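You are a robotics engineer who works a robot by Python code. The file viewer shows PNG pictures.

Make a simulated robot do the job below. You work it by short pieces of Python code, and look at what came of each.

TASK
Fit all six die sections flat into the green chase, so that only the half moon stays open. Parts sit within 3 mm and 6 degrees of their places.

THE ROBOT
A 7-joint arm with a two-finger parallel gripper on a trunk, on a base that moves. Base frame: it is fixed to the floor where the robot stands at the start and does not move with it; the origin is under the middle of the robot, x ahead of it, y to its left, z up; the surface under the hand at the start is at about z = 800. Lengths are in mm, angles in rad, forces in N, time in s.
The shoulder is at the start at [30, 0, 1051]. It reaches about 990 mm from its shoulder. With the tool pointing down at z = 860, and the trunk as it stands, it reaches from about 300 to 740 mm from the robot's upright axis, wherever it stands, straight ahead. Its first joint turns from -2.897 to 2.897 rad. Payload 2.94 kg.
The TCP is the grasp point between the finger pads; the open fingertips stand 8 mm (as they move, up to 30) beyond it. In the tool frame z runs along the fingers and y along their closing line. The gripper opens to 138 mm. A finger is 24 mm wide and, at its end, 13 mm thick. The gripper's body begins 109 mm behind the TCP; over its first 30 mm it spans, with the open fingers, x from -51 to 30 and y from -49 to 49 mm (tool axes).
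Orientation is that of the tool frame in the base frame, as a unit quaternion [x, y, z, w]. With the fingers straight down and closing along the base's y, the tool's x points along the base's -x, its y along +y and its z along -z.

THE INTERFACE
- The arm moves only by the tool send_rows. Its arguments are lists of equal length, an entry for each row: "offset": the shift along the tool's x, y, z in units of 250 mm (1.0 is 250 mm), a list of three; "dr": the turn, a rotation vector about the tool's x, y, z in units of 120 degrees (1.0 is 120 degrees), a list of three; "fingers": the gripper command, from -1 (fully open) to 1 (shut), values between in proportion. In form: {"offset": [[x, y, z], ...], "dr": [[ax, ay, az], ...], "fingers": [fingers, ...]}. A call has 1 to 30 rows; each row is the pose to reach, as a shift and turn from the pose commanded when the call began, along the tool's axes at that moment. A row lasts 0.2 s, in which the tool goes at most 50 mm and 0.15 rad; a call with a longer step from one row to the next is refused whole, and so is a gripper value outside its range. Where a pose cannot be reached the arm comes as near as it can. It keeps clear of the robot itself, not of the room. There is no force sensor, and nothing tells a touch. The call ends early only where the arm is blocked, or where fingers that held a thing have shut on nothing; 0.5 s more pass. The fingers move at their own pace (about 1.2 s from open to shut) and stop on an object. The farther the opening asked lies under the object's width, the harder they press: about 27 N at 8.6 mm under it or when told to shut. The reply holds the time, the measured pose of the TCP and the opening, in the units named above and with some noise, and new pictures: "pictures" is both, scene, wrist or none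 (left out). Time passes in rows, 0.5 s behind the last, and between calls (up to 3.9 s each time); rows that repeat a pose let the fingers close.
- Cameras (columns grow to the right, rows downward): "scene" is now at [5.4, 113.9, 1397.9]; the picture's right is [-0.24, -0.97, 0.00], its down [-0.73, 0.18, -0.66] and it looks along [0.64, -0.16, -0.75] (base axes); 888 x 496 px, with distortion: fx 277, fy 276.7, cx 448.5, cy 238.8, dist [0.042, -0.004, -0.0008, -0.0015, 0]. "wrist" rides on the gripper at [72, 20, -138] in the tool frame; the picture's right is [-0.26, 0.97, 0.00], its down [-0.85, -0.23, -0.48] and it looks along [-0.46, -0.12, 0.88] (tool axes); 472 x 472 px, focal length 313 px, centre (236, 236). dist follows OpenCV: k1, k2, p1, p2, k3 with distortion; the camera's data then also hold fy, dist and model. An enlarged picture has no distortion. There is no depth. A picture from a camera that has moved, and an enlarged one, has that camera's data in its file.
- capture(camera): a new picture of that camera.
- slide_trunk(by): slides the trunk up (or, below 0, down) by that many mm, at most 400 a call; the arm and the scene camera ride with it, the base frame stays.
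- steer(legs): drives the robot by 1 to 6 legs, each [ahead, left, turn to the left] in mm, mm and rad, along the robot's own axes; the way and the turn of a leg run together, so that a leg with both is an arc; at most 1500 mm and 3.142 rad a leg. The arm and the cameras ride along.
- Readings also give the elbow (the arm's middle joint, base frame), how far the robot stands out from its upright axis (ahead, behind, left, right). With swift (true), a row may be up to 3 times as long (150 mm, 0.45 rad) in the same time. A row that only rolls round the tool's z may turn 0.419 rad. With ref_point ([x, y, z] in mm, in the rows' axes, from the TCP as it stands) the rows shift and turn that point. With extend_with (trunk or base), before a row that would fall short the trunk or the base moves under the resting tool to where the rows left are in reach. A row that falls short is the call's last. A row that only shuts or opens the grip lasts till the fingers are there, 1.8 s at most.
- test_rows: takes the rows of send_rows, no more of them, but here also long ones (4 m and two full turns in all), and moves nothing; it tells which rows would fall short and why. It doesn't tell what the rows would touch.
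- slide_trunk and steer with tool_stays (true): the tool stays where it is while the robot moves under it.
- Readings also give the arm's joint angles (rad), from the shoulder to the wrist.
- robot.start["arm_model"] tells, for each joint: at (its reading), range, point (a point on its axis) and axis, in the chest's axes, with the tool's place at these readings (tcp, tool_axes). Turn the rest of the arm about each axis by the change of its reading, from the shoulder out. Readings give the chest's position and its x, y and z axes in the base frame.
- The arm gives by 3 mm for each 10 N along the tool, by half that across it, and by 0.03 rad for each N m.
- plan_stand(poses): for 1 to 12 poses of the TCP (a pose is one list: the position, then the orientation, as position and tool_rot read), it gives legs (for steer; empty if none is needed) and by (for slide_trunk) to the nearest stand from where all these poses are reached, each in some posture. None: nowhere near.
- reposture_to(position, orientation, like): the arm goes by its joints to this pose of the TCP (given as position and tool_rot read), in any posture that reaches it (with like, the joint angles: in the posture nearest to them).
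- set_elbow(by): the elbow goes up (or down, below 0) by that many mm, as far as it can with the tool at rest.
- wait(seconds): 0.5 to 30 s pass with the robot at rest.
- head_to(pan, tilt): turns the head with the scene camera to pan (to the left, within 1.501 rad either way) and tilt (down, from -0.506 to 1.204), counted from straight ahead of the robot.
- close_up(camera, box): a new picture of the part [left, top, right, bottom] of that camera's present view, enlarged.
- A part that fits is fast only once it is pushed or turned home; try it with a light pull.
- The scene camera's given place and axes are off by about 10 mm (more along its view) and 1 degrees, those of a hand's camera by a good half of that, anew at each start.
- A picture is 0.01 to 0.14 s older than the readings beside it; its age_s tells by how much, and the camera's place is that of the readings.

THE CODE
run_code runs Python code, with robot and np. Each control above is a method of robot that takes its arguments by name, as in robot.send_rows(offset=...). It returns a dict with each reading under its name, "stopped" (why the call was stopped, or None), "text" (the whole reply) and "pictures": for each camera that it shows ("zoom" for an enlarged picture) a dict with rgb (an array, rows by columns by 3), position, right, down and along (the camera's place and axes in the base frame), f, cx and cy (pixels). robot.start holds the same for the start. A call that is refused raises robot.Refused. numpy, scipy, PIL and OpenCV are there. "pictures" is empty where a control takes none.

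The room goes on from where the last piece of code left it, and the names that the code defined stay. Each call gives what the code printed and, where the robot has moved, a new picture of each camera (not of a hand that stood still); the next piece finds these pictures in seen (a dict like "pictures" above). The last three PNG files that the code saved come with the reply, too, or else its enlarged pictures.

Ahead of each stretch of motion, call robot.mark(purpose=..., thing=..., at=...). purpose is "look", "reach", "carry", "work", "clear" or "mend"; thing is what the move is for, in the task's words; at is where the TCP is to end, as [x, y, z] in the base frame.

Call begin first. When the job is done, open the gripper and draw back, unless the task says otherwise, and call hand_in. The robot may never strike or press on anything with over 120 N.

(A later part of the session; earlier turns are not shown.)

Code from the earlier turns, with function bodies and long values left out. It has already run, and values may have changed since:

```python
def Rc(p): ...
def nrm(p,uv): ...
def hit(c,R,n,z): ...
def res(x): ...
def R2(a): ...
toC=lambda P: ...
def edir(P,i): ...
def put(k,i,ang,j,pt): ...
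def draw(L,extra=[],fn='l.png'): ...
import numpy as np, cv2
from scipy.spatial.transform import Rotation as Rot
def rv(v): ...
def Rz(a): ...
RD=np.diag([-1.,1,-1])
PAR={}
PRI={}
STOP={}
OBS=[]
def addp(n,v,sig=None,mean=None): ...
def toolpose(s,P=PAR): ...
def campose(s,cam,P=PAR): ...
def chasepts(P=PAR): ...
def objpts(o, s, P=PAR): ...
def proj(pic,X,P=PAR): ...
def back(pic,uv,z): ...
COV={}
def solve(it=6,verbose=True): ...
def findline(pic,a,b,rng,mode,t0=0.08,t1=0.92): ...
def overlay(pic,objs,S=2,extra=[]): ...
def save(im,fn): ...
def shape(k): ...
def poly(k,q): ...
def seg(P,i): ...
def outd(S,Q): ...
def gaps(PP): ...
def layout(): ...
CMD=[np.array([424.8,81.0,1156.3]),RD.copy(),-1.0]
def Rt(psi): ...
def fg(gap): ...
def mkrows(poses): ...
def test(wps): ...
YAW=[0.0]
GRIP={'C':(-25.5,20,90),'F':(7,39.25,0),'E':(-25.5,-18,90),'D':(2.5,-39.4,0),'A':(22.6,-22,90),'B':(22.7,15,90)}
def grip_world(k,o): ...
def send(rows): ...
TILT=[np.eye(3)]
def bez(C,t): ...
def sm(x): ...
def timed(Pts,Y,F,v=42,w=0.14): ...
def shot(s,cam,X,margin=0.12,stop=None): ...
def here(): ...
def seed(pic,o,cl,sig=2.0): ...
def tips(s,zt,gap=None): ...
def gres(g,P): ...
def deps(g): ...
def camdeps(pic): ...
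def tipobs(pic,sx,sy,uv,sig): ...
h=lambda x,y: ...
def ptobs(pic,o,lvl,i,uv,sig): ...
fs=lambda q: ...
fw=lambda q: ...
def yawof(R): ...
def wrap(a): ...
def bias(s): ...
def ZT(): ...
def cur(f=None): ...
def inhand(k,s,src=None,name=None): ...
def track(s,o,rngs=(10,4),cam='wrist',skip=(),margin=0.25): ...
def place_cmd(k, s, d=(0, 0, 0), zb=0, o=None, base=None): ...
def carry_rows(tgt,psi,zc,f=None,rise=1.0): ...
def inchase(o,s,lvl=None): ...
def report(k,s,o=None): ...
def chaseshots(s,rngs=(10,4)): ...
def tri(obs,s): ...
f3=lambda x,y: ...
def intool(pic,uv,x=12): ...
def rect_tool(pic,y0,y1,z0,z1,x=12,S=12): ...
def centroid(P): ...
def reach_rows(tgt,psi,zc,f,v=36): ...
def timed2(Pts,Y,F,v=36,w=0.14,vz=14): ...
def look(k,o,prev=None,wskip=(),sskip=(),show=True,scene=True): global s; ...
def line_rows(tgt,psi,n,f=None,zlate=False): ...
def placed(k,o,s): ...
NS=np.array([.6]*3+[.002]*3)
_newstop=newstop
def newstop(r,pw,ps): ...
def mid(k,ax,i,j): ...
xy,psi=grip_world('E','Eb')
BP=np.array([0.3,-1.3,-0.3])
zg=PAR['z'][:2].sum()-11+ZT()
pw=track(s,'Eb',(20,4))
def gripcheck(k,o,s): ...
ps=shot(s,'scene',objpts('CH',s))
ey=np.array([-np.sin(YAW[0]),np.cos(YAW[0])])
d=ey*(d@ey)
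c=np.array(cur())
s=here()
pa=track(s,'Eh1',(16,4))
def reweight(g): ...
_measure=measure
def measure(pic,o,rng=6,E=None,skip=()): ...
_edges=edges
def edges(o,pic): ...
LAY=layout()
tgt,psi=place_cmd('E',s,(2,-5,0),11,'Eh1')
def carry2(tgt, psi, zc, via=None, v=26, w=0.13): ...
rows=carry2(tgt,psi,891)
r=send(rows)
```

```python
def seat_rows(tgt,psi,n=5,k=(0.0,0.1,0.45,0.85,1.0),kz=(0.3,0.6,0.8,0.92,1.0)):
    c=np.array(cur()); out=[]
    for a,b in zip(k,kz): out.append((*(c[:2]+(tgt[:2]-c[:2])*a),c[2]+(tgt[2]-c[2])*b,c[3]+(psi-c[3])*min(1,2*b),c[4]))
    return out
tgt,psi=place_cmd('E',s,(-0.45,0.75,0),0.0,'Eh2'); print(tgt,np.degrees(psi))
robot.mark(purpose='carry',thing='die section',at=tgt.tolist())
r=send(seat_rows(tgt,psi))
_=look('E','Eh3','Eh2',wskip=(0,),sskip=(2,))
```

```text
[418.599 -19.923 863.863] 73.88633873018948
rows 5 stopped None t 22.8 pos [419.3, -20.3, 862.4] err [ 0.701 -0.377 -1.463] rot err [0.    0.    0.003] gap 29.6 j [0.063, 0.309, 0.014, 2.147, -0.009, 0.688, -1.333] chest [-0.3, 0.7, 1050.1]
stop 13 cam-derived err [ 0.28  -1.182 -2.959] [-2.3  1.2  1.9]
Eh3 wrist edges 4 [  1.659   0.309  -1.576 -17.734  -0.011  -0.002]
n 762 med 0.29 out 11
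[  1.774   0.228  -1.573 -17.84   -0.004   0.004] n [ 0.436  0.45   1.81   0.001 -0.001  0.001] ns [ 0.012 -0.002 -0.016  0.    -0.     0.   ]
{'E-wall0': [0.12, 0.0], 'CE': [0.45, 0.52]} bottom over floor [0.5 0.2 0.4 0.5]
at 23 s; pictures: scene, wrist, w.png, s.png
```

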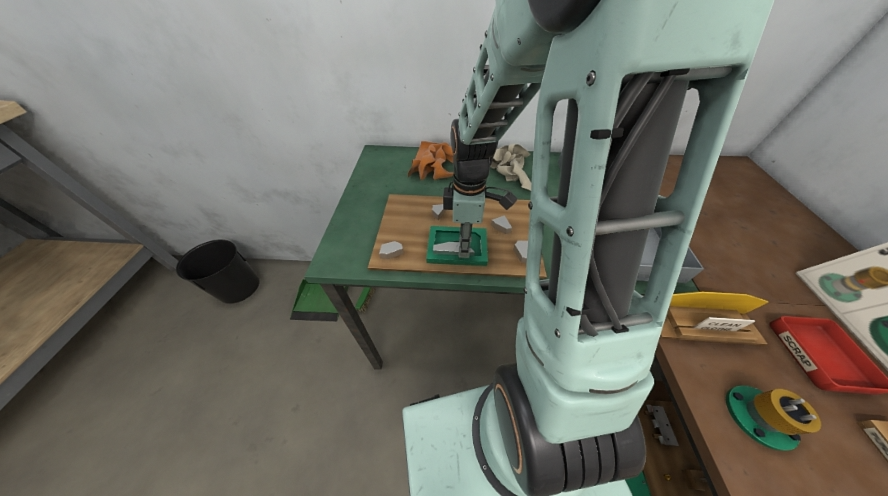

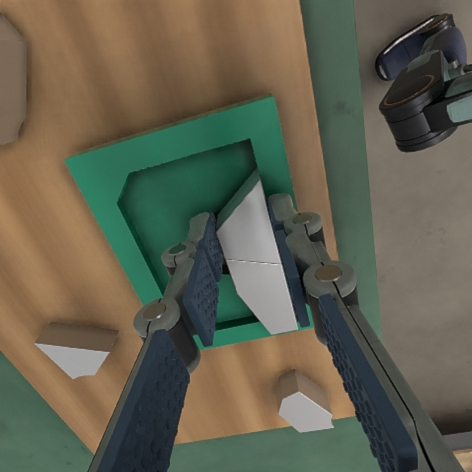

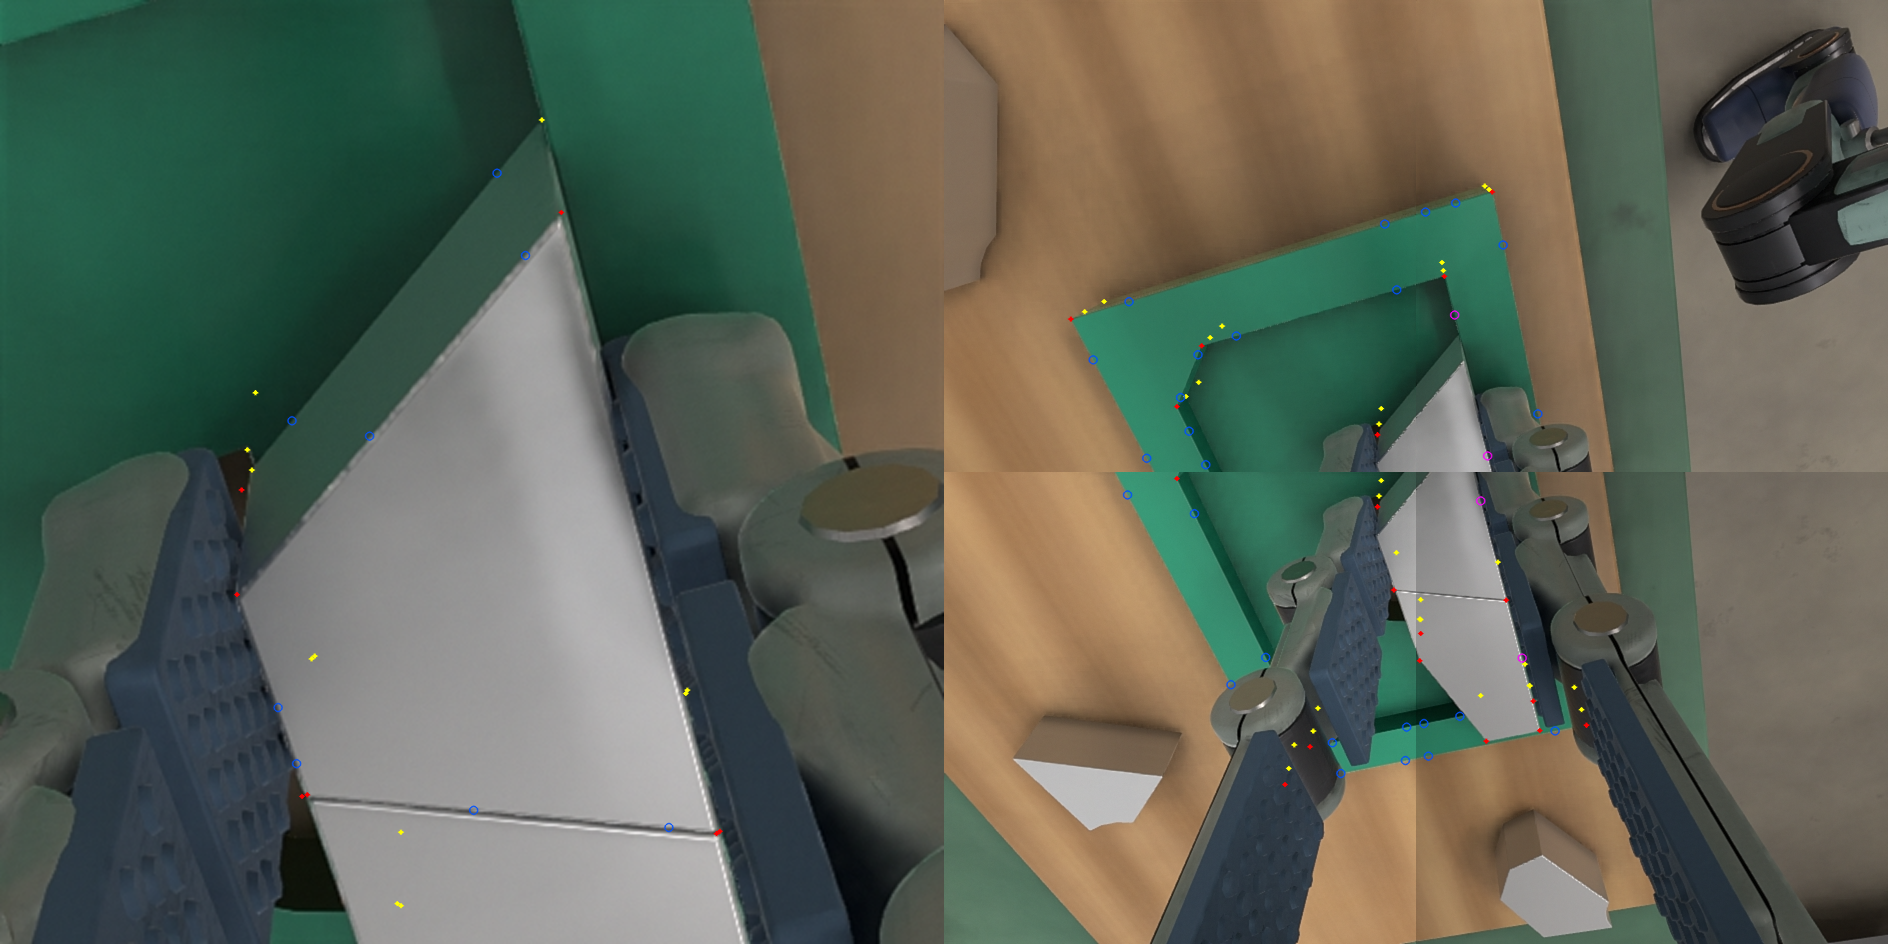

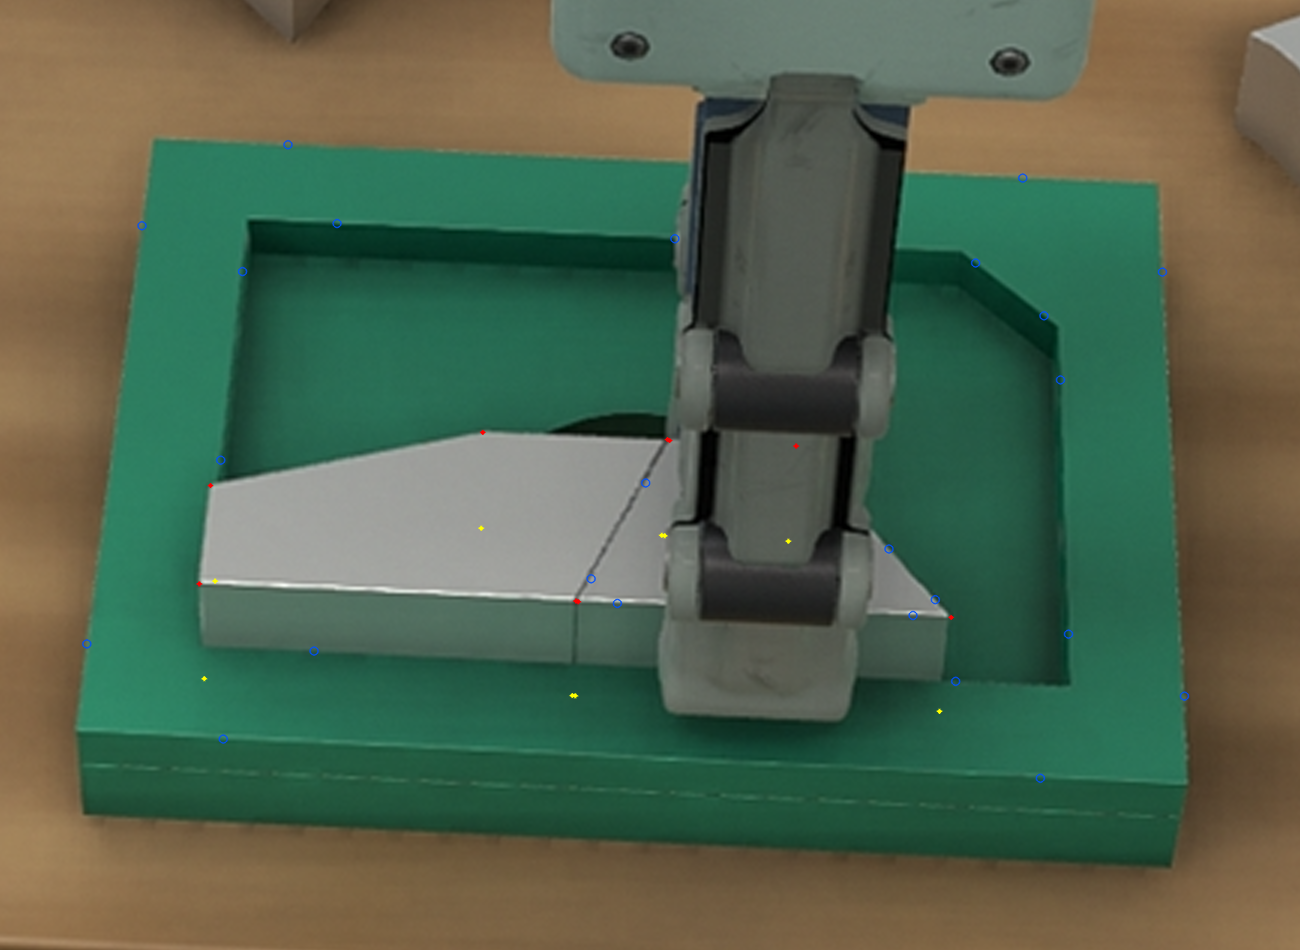

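```python
NS=np.array([.45]*3+[.0018]*3)
def rebase(i):
    p,R=STOP[i]['tool']; pr=STOP[i]['read'][0]; Rr=STOP[i]['read'][1]
    Rm=rv(0.5*Rot.from_matrix(Rr@R.T).as_rotvec())@R
    pt,Rt_=toolpose(i); STOP[i]['tool']=(pr.copy(),Rm); PRI['n%d'%i]=(np.zeros(6),NS)
    PAR['n%d'%i]=np.r_[pt-pr,Rot.from_matrix(Rt_@Rm.T).as_rotvec()]
for i in STOP: rebase(i)
def newstop(r,pw,ps):
    s=_newstop(r,pw,ps); rebase(s); PAR['n%d'%s][:]=0; return s
PRI['Cp']=(PRI['Cp'][0],np.array([5,5,.1]))
solve(); LAY=layout()
for n in ['mw','ms','z','cd','CH','zt0','zt1']: print(n,PAR[n],COV[n])
print(np.array([np.r_[PAR['n%d'%i][:3],PAR['n%d'%i][3:]*1000] for i in STOP]).round(2))
placed('E','Eh3',s)
GRIP['F']=(7,mid('F',1,[0,4],[2]),0)
xy,psi=grip_world('F','Fb'); BP=np.array([0.,0.5,-1.5])
zg=PAR['z'][:2].sum()-11+ZT(); tgt=np.r_[xy,zg]-BP; print(tgt,np.degrees(psi))
rows=reach_rows(tgt,psi,892,fg(58))
print(robot.test_rows(**mkrows([(np.array(q[:3]),Rt(q[3]),q[4]) for q in rows]))['text'])
```

```text
n 762 med 0.28 out 12
gaps [0.5   0.788] 0.08624185149539046
mw [ 3.93  -2.197  8.743  0.005  0.001  0.009] [0.221 0.216 0.383 0.001 0.001 0.001]
ms [  1.269   6.224 -18.36   -0.007   0.01    0.015] [0.615 0.754 0.779 0.001 0.001 0.001]
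z [810.789  21.362  11.867   7.572] [0.407 0.134 0.174 0.156]
cd [ 40.156  60.203  14.048  15.677 -10.966  22.96 ] [0.047 0.068 0.053 0.026 0.115 0.1  ]
CH [447.973 -11.249  -0.279] [0.2   0.189 0.001]
zt0 [7.151] [0.436]
zt1 [28.948] [0.562]
[[-0.14  0.3  -0.2  -0.17 -1.26 -0.36]
 [-0.08 -0.08 -0.31  0.14  0.79  0.45]
 [ 0.04 -0.33  0.1  -0.36  0.02  0.09]
 [-0.    0.    0.    0.    0.    0.  ]
 [ 0.47 -0.3  -1.08  0.51 -0.52 -0.55]
 [ 0.93  0.21  0.26  0.06  0.01 -1.08]
 [ 0.    0.    0.    0.    0.   -0.  ]
 [-0.05  0.    0.01 -0.21  0.03  0.57]
 [-0.18 -0.66  0.25 -0.62  0.08  0.22]
 [-0.76  0.8   0.41 -1.43  0.93 -1.41]
 [ 0.42 -0.27 -0.18 -0.61 -0.67  0.67]
 [-0.28  0.55 -0.49 -0.61  0.23  0.75]
 [-0.24 -0.63  1.4   1.03 -0.43  0.3 ]
 [-0.12  0.39 -0.1  -0.47  0.17  0.09]]
[ 396.443 -169.466  851.899] 149.21844966082617
every row is in reach
at 23 s; pictures: scene, wrist
```

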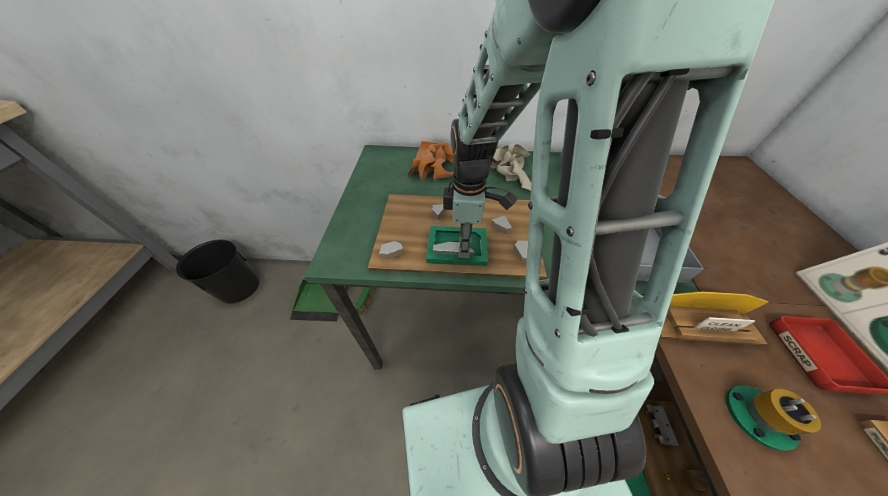

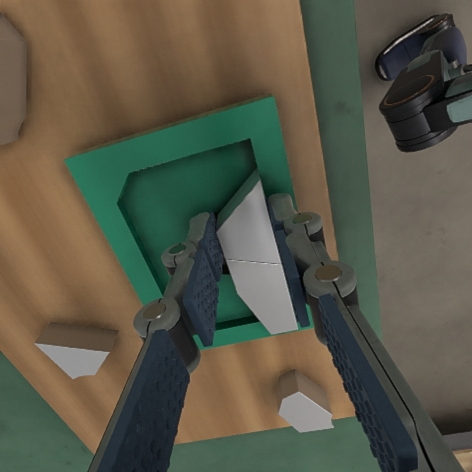

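```python
robot.mark(purpose='clear',thing='die section',at=CMD[0].tolist())
r=send([cur(fg(44))])
tgt=tgt+[0,0,17]
rows=reach_rows(tgt,psi,892,fg(58))
robot.mark(purpose='reach',thing='die section',at=tgt.tolist())
r=send(rows); s=here()
pw=track(s,'Fb',(20,4))
gripcheck('F','Fb',s)
def scenecheck(s,skips={}):
    ps=shot(s,'scene',objpts('CH',s)); measure(ps,'CH',3); pl=[n for n in PAR if len(n)==2 and n[1]=='p']
    for n in pl: measure(ps,n,2.5,skip=skips.get(n[0],()))
    solve()
    for n in pl: report(n[0],s,n)
    save(overlay(ps,pl,3)[250:1200,700:2000],'s.png'); return ps
ps=scenecheck(s,{'C':(4,),'E':(1,)})
save(overlay(pw,['Fb'],2,tips(s,ZT())),'w.png')
```

```text
rows 1 stopped None t 23.4 pos [419.2, -19.9, 862.4] err [ 0.601  0.023 -1.463] rot err [0.    0.    0.003] gap 44.0 j [0.061, 0.309, 0.014, 2.147, -0.01, 0.688, -1.332] chest [-0.4, 0.8, 1050.1]
rows 14 stopped None t 26.7 pos [396.6, -169.7, 867.1] err [ 0.157 -0.234 -1.799] rot err [-0.004 -0.005  0.001] gap 58.0 j [0.552, 0.328, 0.134, 2.098, -0.066, 0.716, -2.981] chest [-0.6, 0.9, 1050.1]
stop 14 cam-derived err [ 0.157 -0.234 -1.799] [-2.1 -5.5  0.9]
Fb wrist edges 5 [ 392.628 -168.59     2.606]
need (along pad, closing) [ 0.6   -0.778] yaw deg 0.0 depth -6.43 axis [ 0.005 -0.002 -1.   ]
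n 804 med 0.29 out 12
{'C-wall0': [0.22, 0.13], 'C-wall1': [0.26, 0.26], 'CE': [0.15, 0.26]} bottom over floor [0. 0. 0. 0. 0.]
{'E-wall0': [0.3, 0.23], 'CE': [0.15, 0.26]} bottom over floor [0. 0. 0. 0.]
at 27 s; pictures: scene, wrist, s.png, w.png
```

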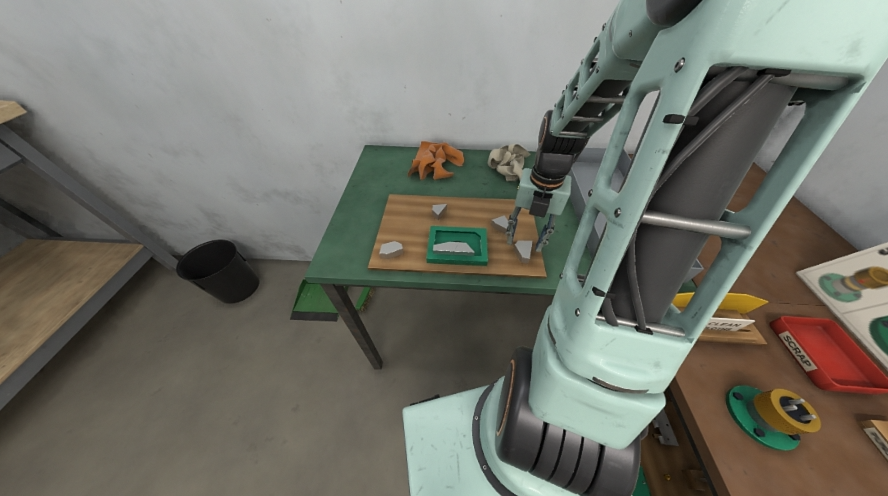

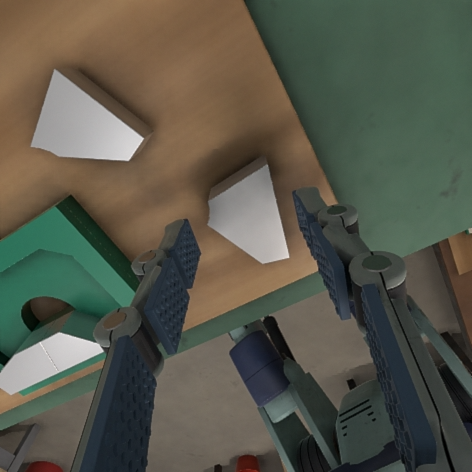

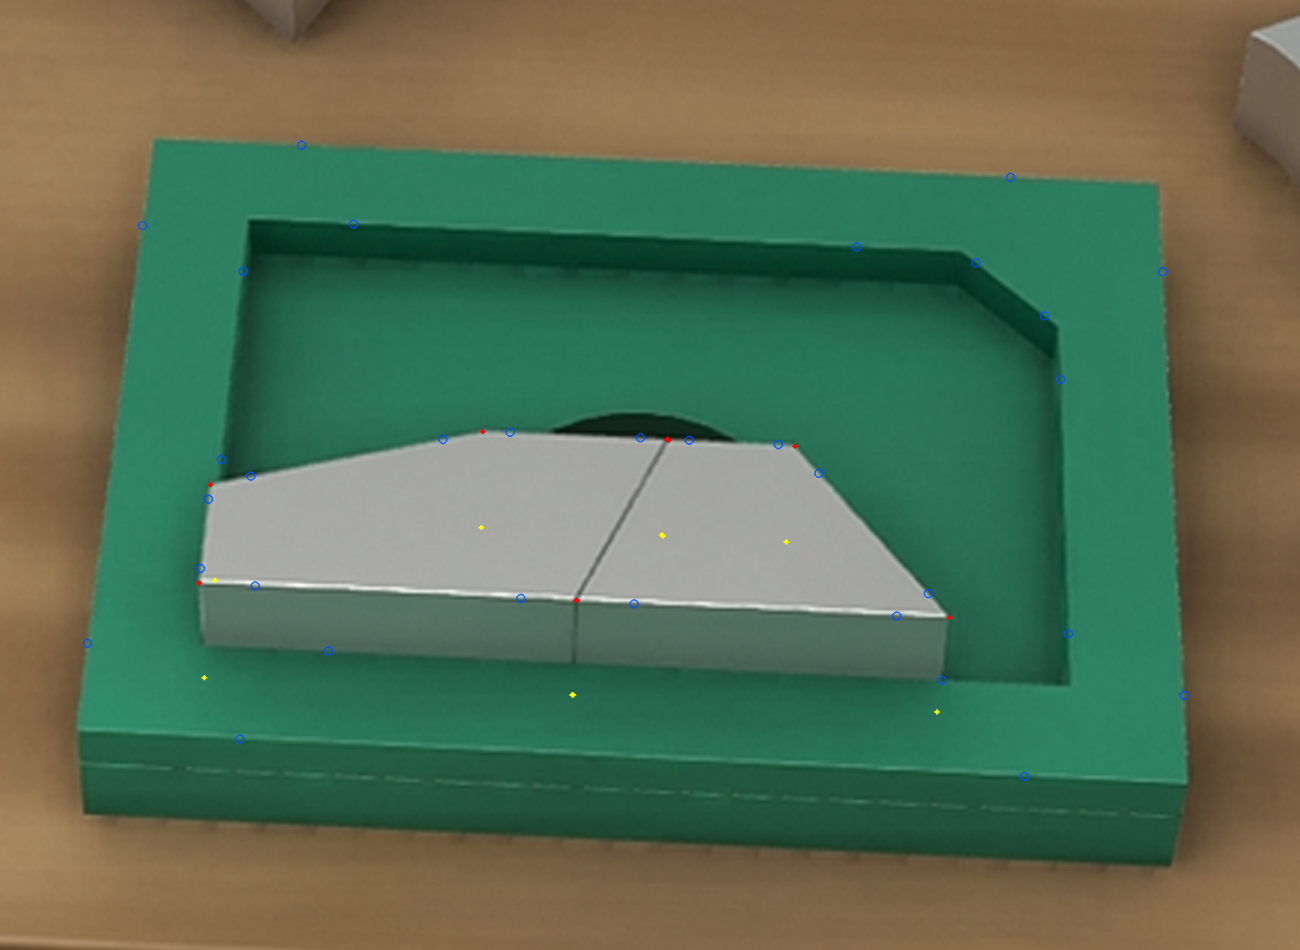

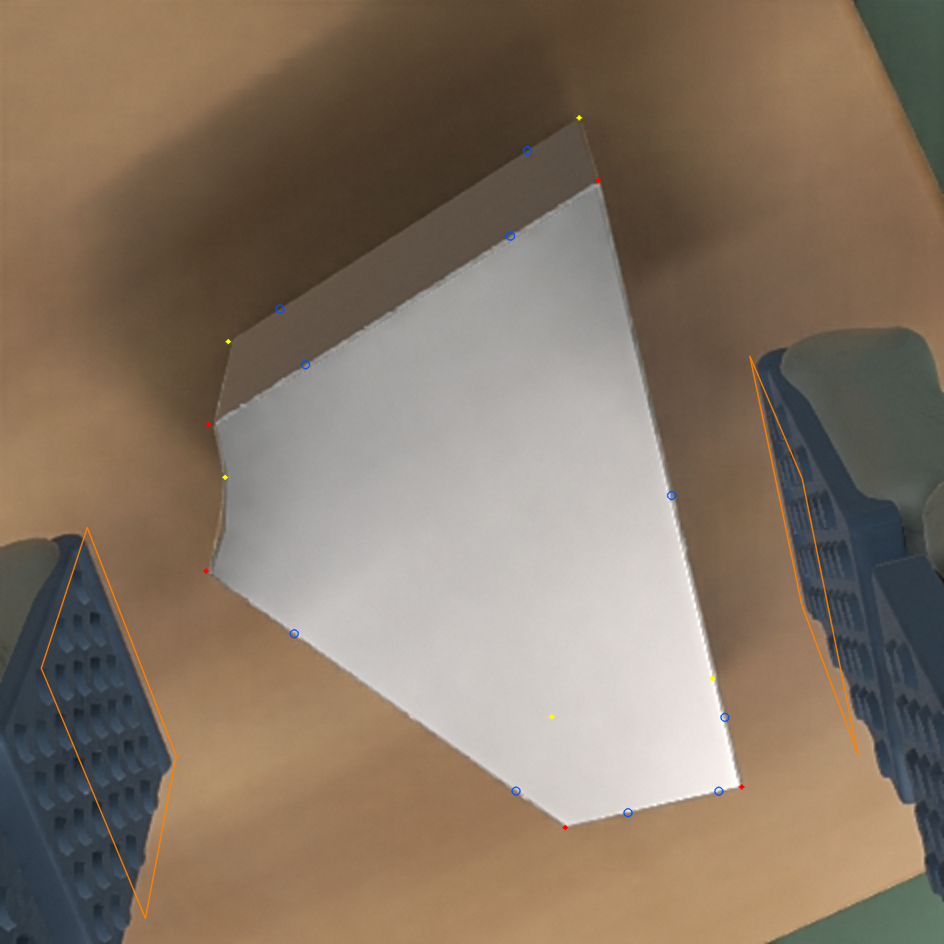

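```python
ptobs(pw,'Fb',0,2,h(210,573),1.2); ptobs(pw,'Fb',0,3,h(214,421),1.2)
pD=track(s,'Db',(8,4)); solve(); LAY=layout()
GRIP['F']=(7,mid('F',1,[0,4],[2]),0)
def down_and_grip(k,depth,n=3):
    global s,r
    d,dy,dep=gripcheck(k,k+'b',s)
    c=np.array(cur()); e=c.copy(); e[:2]+=d; e[2]-=depth-dep; e[3]+=dy
    rows=[(*e[:2],c[2]+(e[2]-c[2])*a,e[3],c[4]) for a in (0.35,0.75,1.0)]+[(*e[:4],1.0)]
    robot.mark(purpose='reach',thing='die section',at=e[:3].tolist())
    r=send(rows[:-1]); s=here(); p1=track(s,k+'b',(12,4)); gripcheck(k,k+'b',s)
    r=send(rows[-1:]); s1=s; s=here()
    PRI['n%d'%s]=(np.r_[toolpose(s1)[0]-STOP[s]['tool'][0],PAR['n%d'%s1][3:]],NS); PAR['n%d'%s]=PRI['n%d'%s][0].copy()
    inhand(k,s,k+'b',k+'h1'); PRI[k+'h1']=(PRI[k+'h1'][0],np.array([3,3,.2,.25,.003,.003])); print(PAR[k+'h1'])
down_and_grip('F',11)
pa=track(s,'Fh1',(16,4),skip=(4,))
def liftcheck(k,skip,dz=6):
    global s,r
    c=cur(); robot.mark(purpose='carry',thing='die section',at=[c[0],c[1],c[2]+dz])
    r=send([(c[0],c[1],c[2]+dz*a,c[3],1.0) for a in(0.5,1)]); s=here()
    addp(k+'h2',PAR[k+'h1'],np.array([2,2,.1,.7,.05,.05])); return track(s,k+'h2',(14,4),skip=skip)
pb=liftcheck('F',(4,))
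save(np.hstack([overlay(pa,['Fh1'],2),overlay(pb,['Fh2'],2)]),'w.png'); save(overlay(pD,['Db'],2),'d.png')
```

```text
Db wrist edges 5 [ 488.83  -146.863   -6.222]
n 818 med 0.29 out 12
gaps [0.538 0.767] 0.06853565891686275
need (along pad, closing) [ 0.683 -0.701] yaw deg 0.02 depth -6.53 axis [ 0.005 -0.001 -1.   ]
rows 3 stopped None t 27.5 pos [396.4, -169.2, 850.2] err [ 0.185 -0.686 -1.167] rot err [-0.005 -0.003 -0.002] gap 58.0 j [0.606, 0.367, 0.199, 2.112, -0.115, 0.67, -2.934] chest [-0.3, 0.6, 1050.1]
stop 15 cam-derived err [ 0.185 -0.686 -1.167] [-2.1 -3.  -0.2]
Fb wrist edges 5 [ 392.617 -168.675    2.604]
need (along pad, closing) [-0.183 -0.65 ] yaw deg 0.05 depth 11.02 axis [ 0.003 -0.002 -1.   ]
rows 1 stopped None t 28.6 pos [396.6, -168.7, 850.6] err [ 0.385 -0.186 -0.767] rot err [-0.005 -0.003 -0.002] gap 42.2 j [0.606, 0.367, 0.199, 2.112, -0.115, 0.67, -2.934] chest [-0.4, 0.8, 1050.2]
stop 16 cam-derived err [ 0.385 -0.186 -0.767] [-2.4 -3.2  0. ]
[  3.276   1.104  -0.    -18.146  -0.001  -0.004]
Fh1 wrist edges 4 [  3.18    1.86    0.002 -18.168  -0.001  -0.004]
rows 2 stopped None t 29.4 pos [397.1, -168.5, 855.7] err [ 0.885  0.014 -1.667] rot err [-0.005 -0.003 -0.002] gap 42.2 j [0.665, 0.361, 0.265, 2.11, -0.147, 0.684, -2.906] chest [-0.3, 0.3, 1051.7]
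stop 17 cam-derived err [ 0.885  0.014 -1.667] [-2.9 -2.5 -1.4]
Fh2 wrist edges 4 [  3.203   1.861   0.001 -18.262  -0.003  -0.007]
at 29 s; pictures: scene, wrist, w.png, d.png
```

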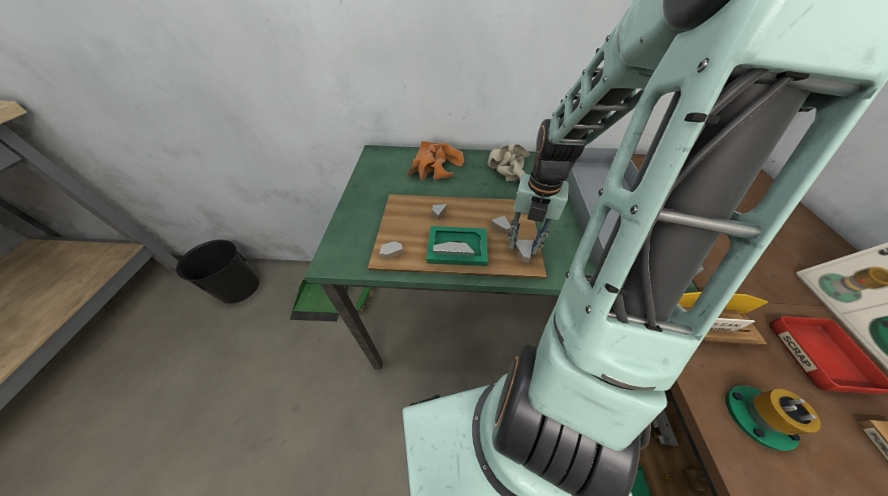

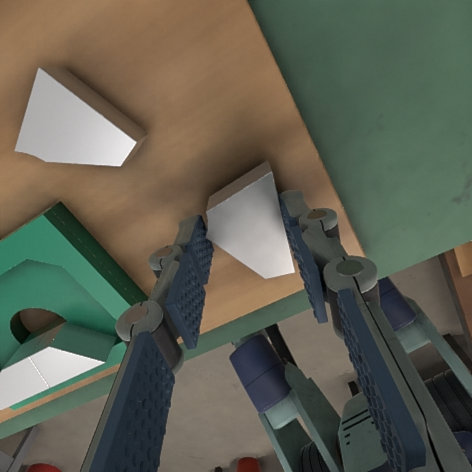

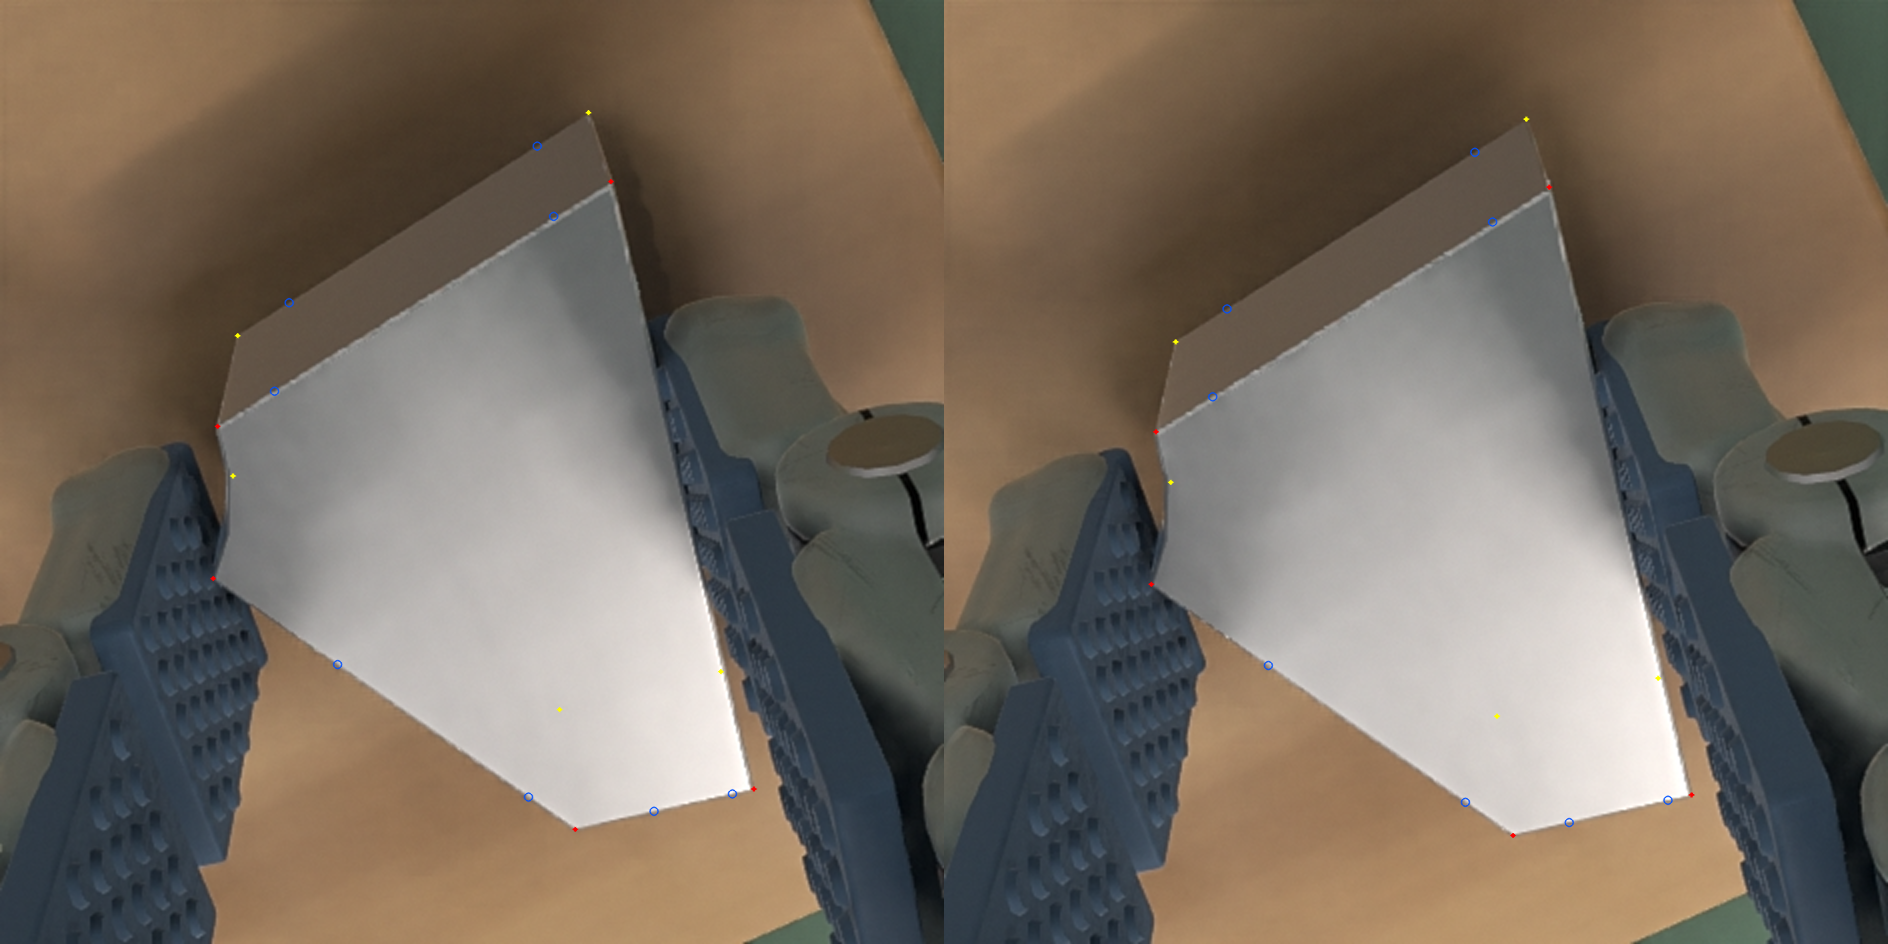

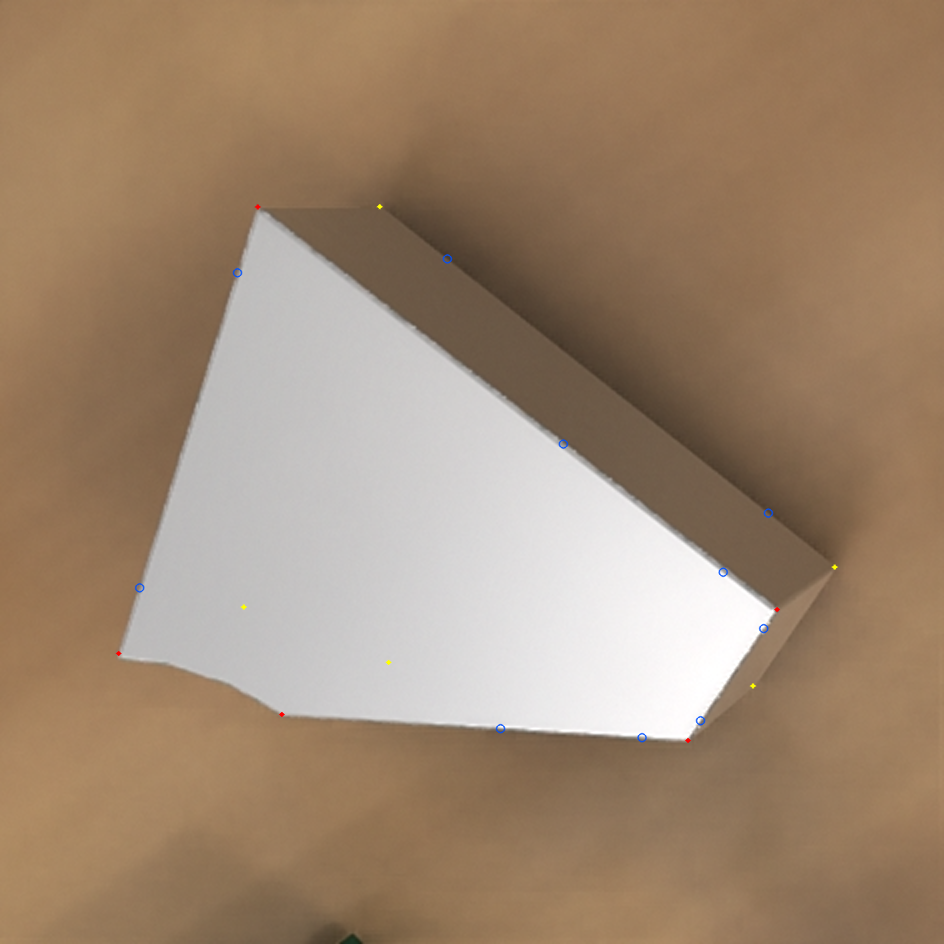

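```python
ptobs(pD,'Db',0,3,h(119,657),1.2); ptobs(pD,'Db',0,2,h(283,715),1.5)
tgt,psi=place_cmd('F',s,(4,0,0),12.5,'Fh2'); psi=YAW[0]+wrap(psi-YAW[0]); print(tgt,np.degrees(psi))
rows=carry2(tgt,psi,893,w=0.14); print(len(rows))
assert len(rows)<=30 and abs(np.degrees(psi)+16)<3
robot.mark(purpose='carry',thing='die section',at=tgt.tolist())
r=send(rows)
if not r['stopped']: _=look('F','Fh3','Fh2',wskip=(4,),sskip=())
```

```text
[468.597  22.709 876.461] -15.987960692449702
26
rows 26 stopped None t 35.1 pos [469.1, 22.3, 876.2] err [ 0.503 -0.409 -0.261] rot err [ 0.004 -0.003  0.   ] gap 42.2 j [-0.141, 0.387, -0.108, 1.972, 0.063, 0.782, 0.274] chest [-0.3, 0.3, 1051.7]
stop 18 cam-derived err [ 0.503 -0.409 -0.261] [ 4.  -2.8  0.4]
Fh3 wrist edges 4 [  1.897   2.106  -0.012 -15.781  -0.02    0.034]
n 912 med 0.28 out 20
[  2.927   1.815  -0.001 -17.799  -0.002  -0.002] n [-0.217  0.303 -0.169 -0.     0.001  0.001] ns [ 0.043 -0.007 -0.034  0.    -0.    -0.   ]
{'F-wall1': [0.64, 0.55], 'F-wall2': [-2.65, -2.68], 'FC': [4.02, 3.94]} bottom over floor [14.4 14.3 14.2 14.2 14.2]
at 35 s; pictures: scene, wrist, w.png, s.png
```

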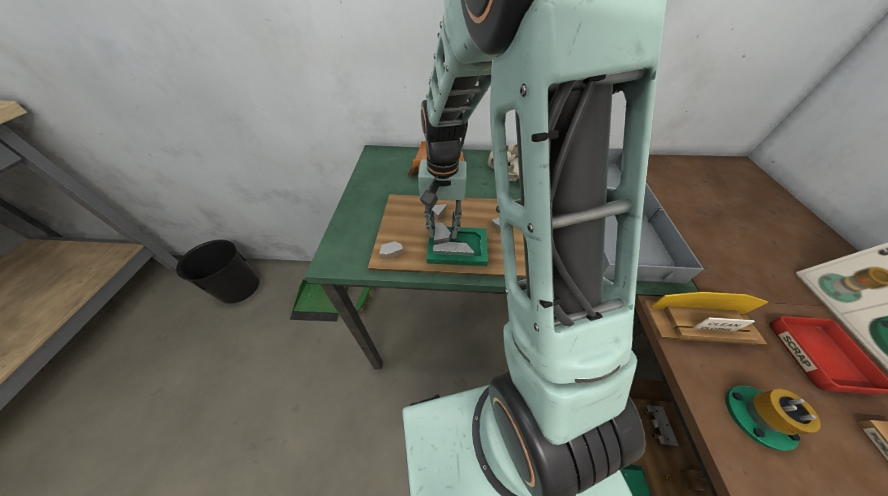

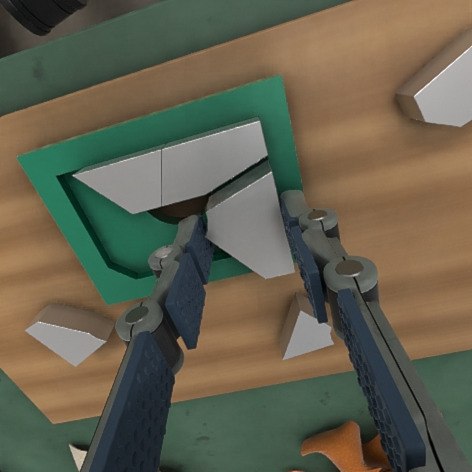

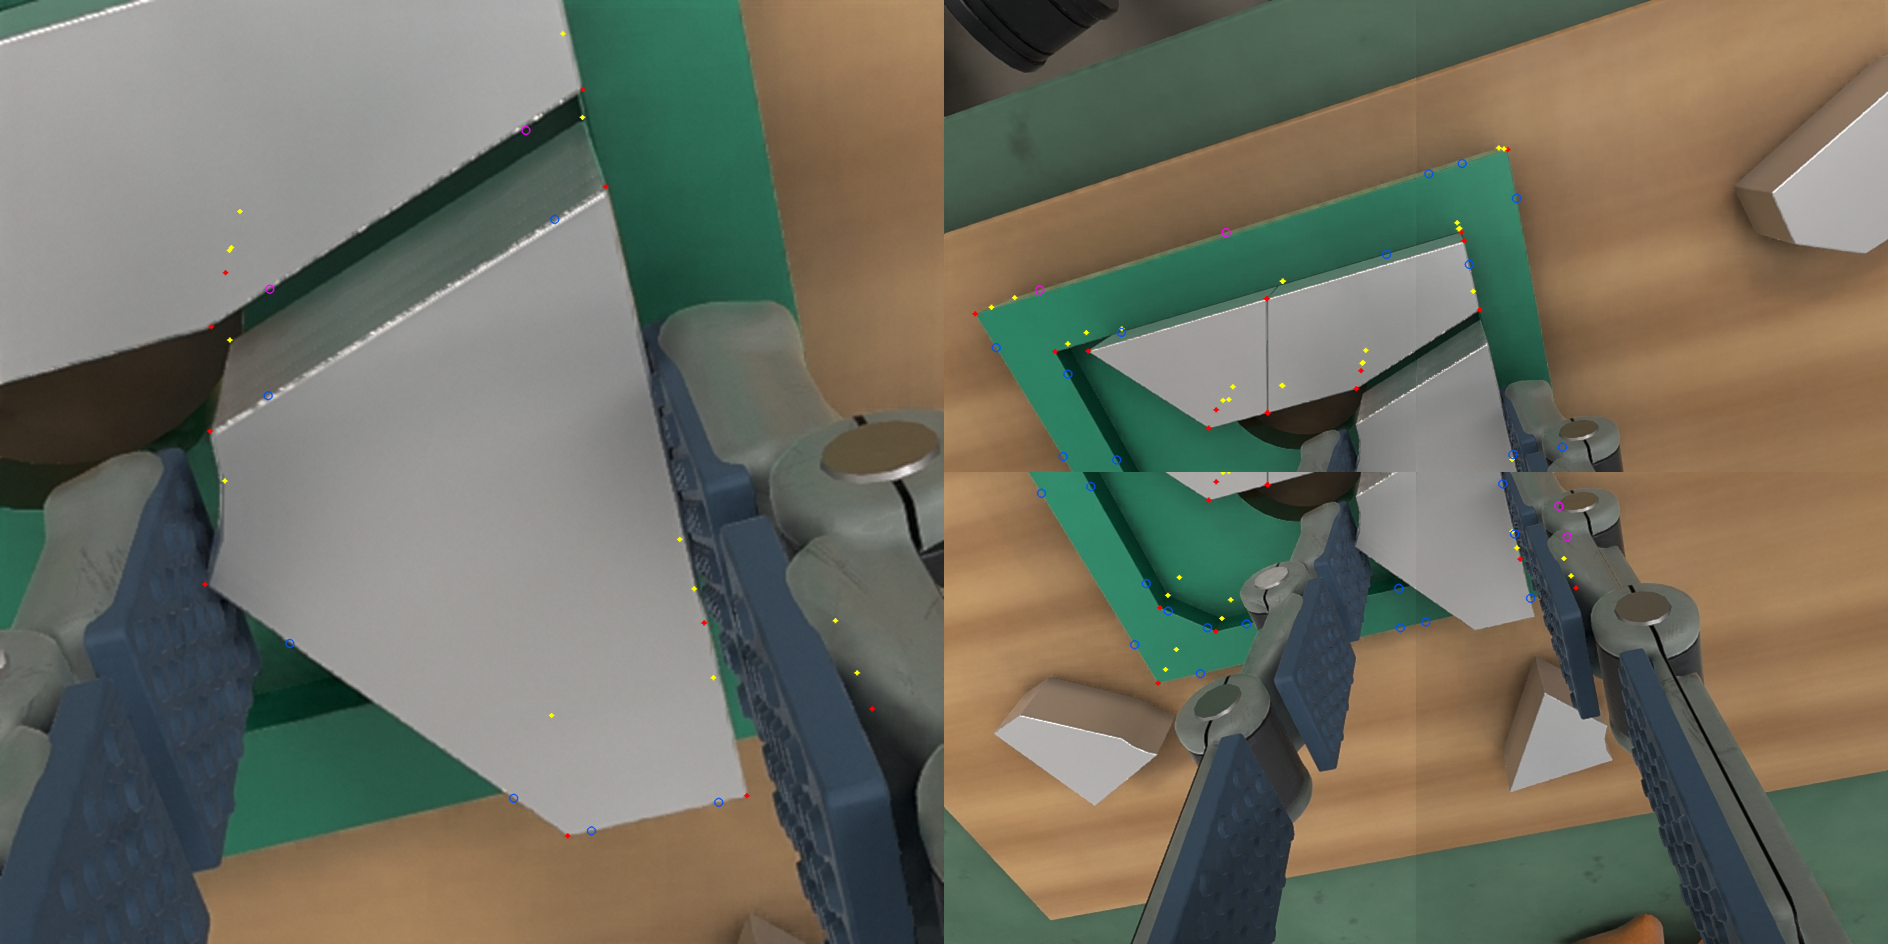

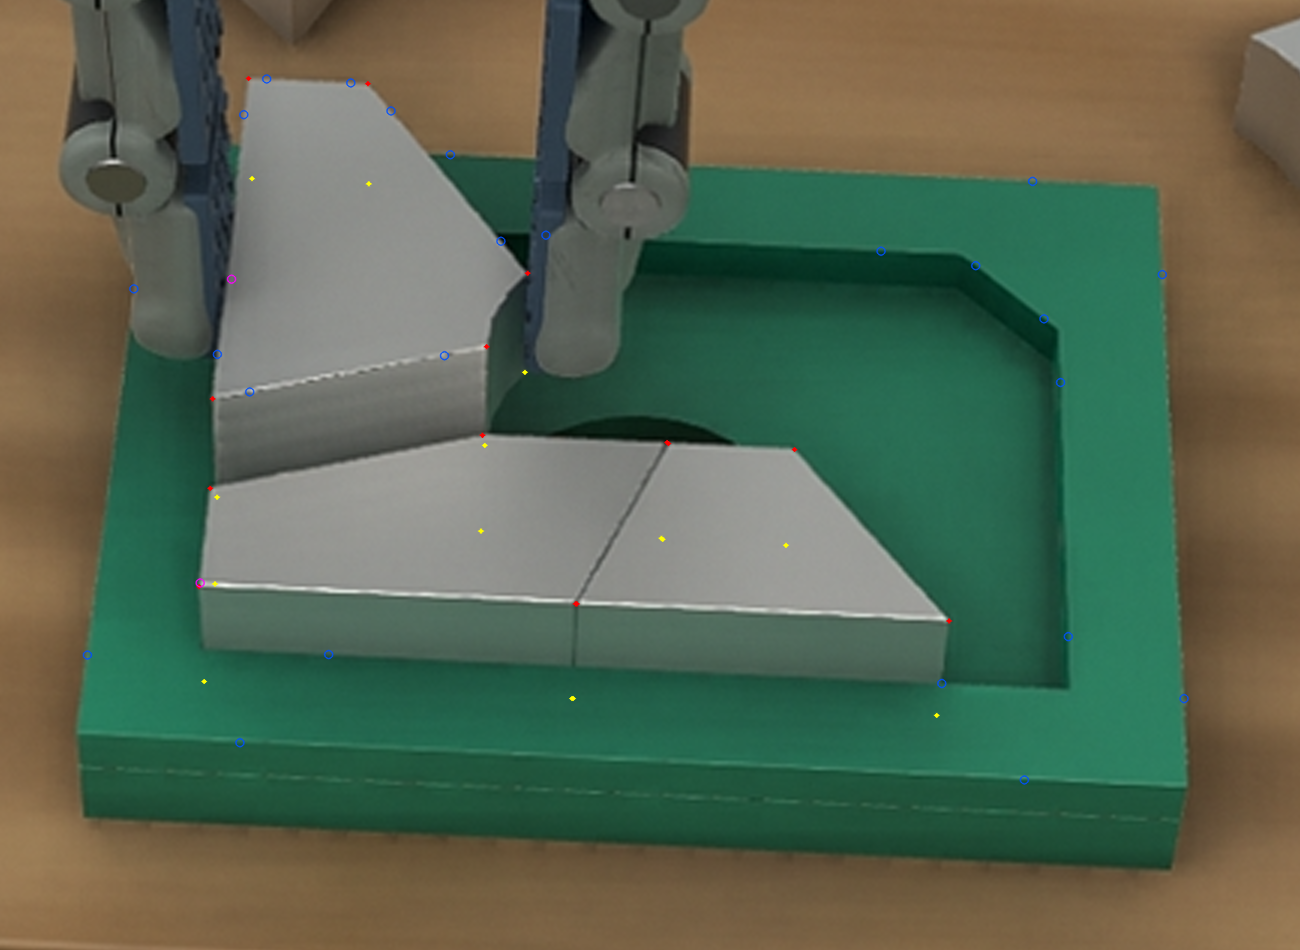

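```python
def prune(th=5):
    n=0
    for g in list(OBS):
        if 'fn' in g: continue
        keep=abs(gres(g,PAR)).reshape(-1,2).max(1)<th; n+=(~keep).sum()
        if not keep.any(): OBS[:]=[x for x in OBS if x is not g]; continue
        for f in ('e','pts','w','uv'): g[f]=g[f][keep]
    return n
def relink(o,prev,sig):
    PAR[o]=PAR[prev].copy(); PRI.pop(o,None); sig=np.array(sig,float)
    OBS[:]=[g for g in OBS if g['obj']!='link'+o]
    OBS.append(dict(pic=None,obj='link'+o,fn=lambda P:(P[o]-P[prev])/sig,deps=[o,prev]))
TIGHT=[.3,.15,.004,.15,.004,.006]
pb,ps=_
relink('Fh2','Fh1',TIGHT); relink('Fh3','Fh2',TIGHT)
measure(pb,'Fh3',3,skip=(4,)); solve(); print(prune()); 
pc=shot(s,'wrist',objpts('Cp',s),0.2); measure(pc,'Cp',3,skip=(4,)); pe=shot(s,'wrist',objpts('Ep',s),0.2); measure(pe,'Ep',3,skip=(1,))
solve(); print(PAR['Fh1'],PAR['Fh3']); report('F',s,'Fh3'); report('C',s,'Cp'); report('E',s,'Ep'); LAY=layout()
def look(k,o,prev,wskip=(),sskip=(),others={},scene=True,rng=4):
    global s
    s=here(); cs=chaseshots(s); relink(o,prev,TIGHT)
    for g in (5,2.5):
        for p in cs: measure(p,'CH',g)
        solve(4,False)
    pb=shot(s,'wrist',objpts(o,s),0.25); n1=measure(pb,o,rng,skip=wskip)
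    ps=shot(s,'scene',objpts('CH',s)); measure(ps,'CH',2.5)
    n2=measure(ps,o,3,skip=sskip) if scene else 0
    for n,sk in others.items():
        p=shot(s,'wrist',objpts(n,s),0.2)
        if p: measure(p,n,3,skip=sk)
    solve(5,False); print('edges',n1,n2,'resid',[gres(g,PAR).round(1) for g in OBS if g['obj']==o],'pruned',prune()); solve(4)
    print(PAR[prev],PAR[o],'n',PAR['n%d'%s]); report(k,s,o)
    pl=[n for n in PAR if len(n)==2 and n[1]=='p']
    save(np.hstack([overlay(pb,[o,'CH']+pl,2),np.vstack([np.hstack([overlay(p,['CH']+pl,1) for p in cs[i:i+2]]) for i in(0,2)])]),'w.png')
    save(overlay(ps,[o]+pl,3)[250:1200,700:2000],'s.png')
    return pb,ps
tgt,psi=place_cmd('F',s,(-0.4,-0.3,0),10,'Fh3'); print(tgt-CMD[0],np.degrees(psi-YAW[0]))
robot.mark(purpose='carry',thing='die section',at=tgt.tolist())
r=send(line_rows(tgt,psi,3))
_=look('F','Fh4','Fh3',wskip=(4,),others={'Cp':(2,4),'Ep':(1,)})
```

```text
n 924 med 0.27 out 18
7
n 924 med 0.27 out 9
[  3.098   1.885   0.001 -18.154  -0.001  -0.004] [  3.096   1.845   0.    -18.112  -0.     -0.006]
{'F-wall1': [0.57, 0.44], 'F-wall2': [-2.85, -2.91], 'FC': [4.21, 4.26]} bottom over floor [14.3 14.2 13.9 13.8 13.8]
{'C-wall0': [0.16, 0.15], 'C-wall1': [0.24, 0.27], 'CE': [0.12, 0.19]} bottom over floor [-0. -0. -0. -0. -0.]
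{'E-wall0': [0.21, 0.19], 'CE': [0.12, 0.19]} bottom over floor [-0. -0. -0. -0.]
gaps [0.562 0.734] 0.05178535241821144
[-3.781  0.716 -3.986] -0.12450525805270483
rows 3 stopped None t 35.8 pos [465.4, 23.0, 871.0] err [ 0.584 -0.425 -1.476] rot err [ 0.002 -0.002  0.004] gap 42.2 j [-0.141, 0.389, -0.108, 1.986, 0.065, 0.768, 0.272] chest [-0.2, 0.3, 1051.7]
stop 19 cam-derived err [ 0.584 -0.425 -1.476] [ 2.9 -2.1  5. ]
edges 3 4 resid [array([-0.1,  0. ,  0.2,  0.2, -0.3,  0.3]), array([-0.1,  0.2, -0.5, -0.7,  0.2, -0.6,  0.2,  0.2])] pruned 5
n 994 med 0.27 out 7
[  3.143   1.825   0.    -18.119  -0.001  -0.006] [  3.123   1.757   0.    -18.114  -0.001  -0.007] n [ 0.196 -0.388  0.604 -0.001  0.001 -0.001]
{'F-wall1': [1.74, 1.55], 'F-wall2': [0.24, 0.18], 'FC': [0.91, 0.98]} bottom over floor [9.8 9.8 9.5 9.4 9.3]
at 36 s; pictures: scene, wrist, w.png, s.png
```

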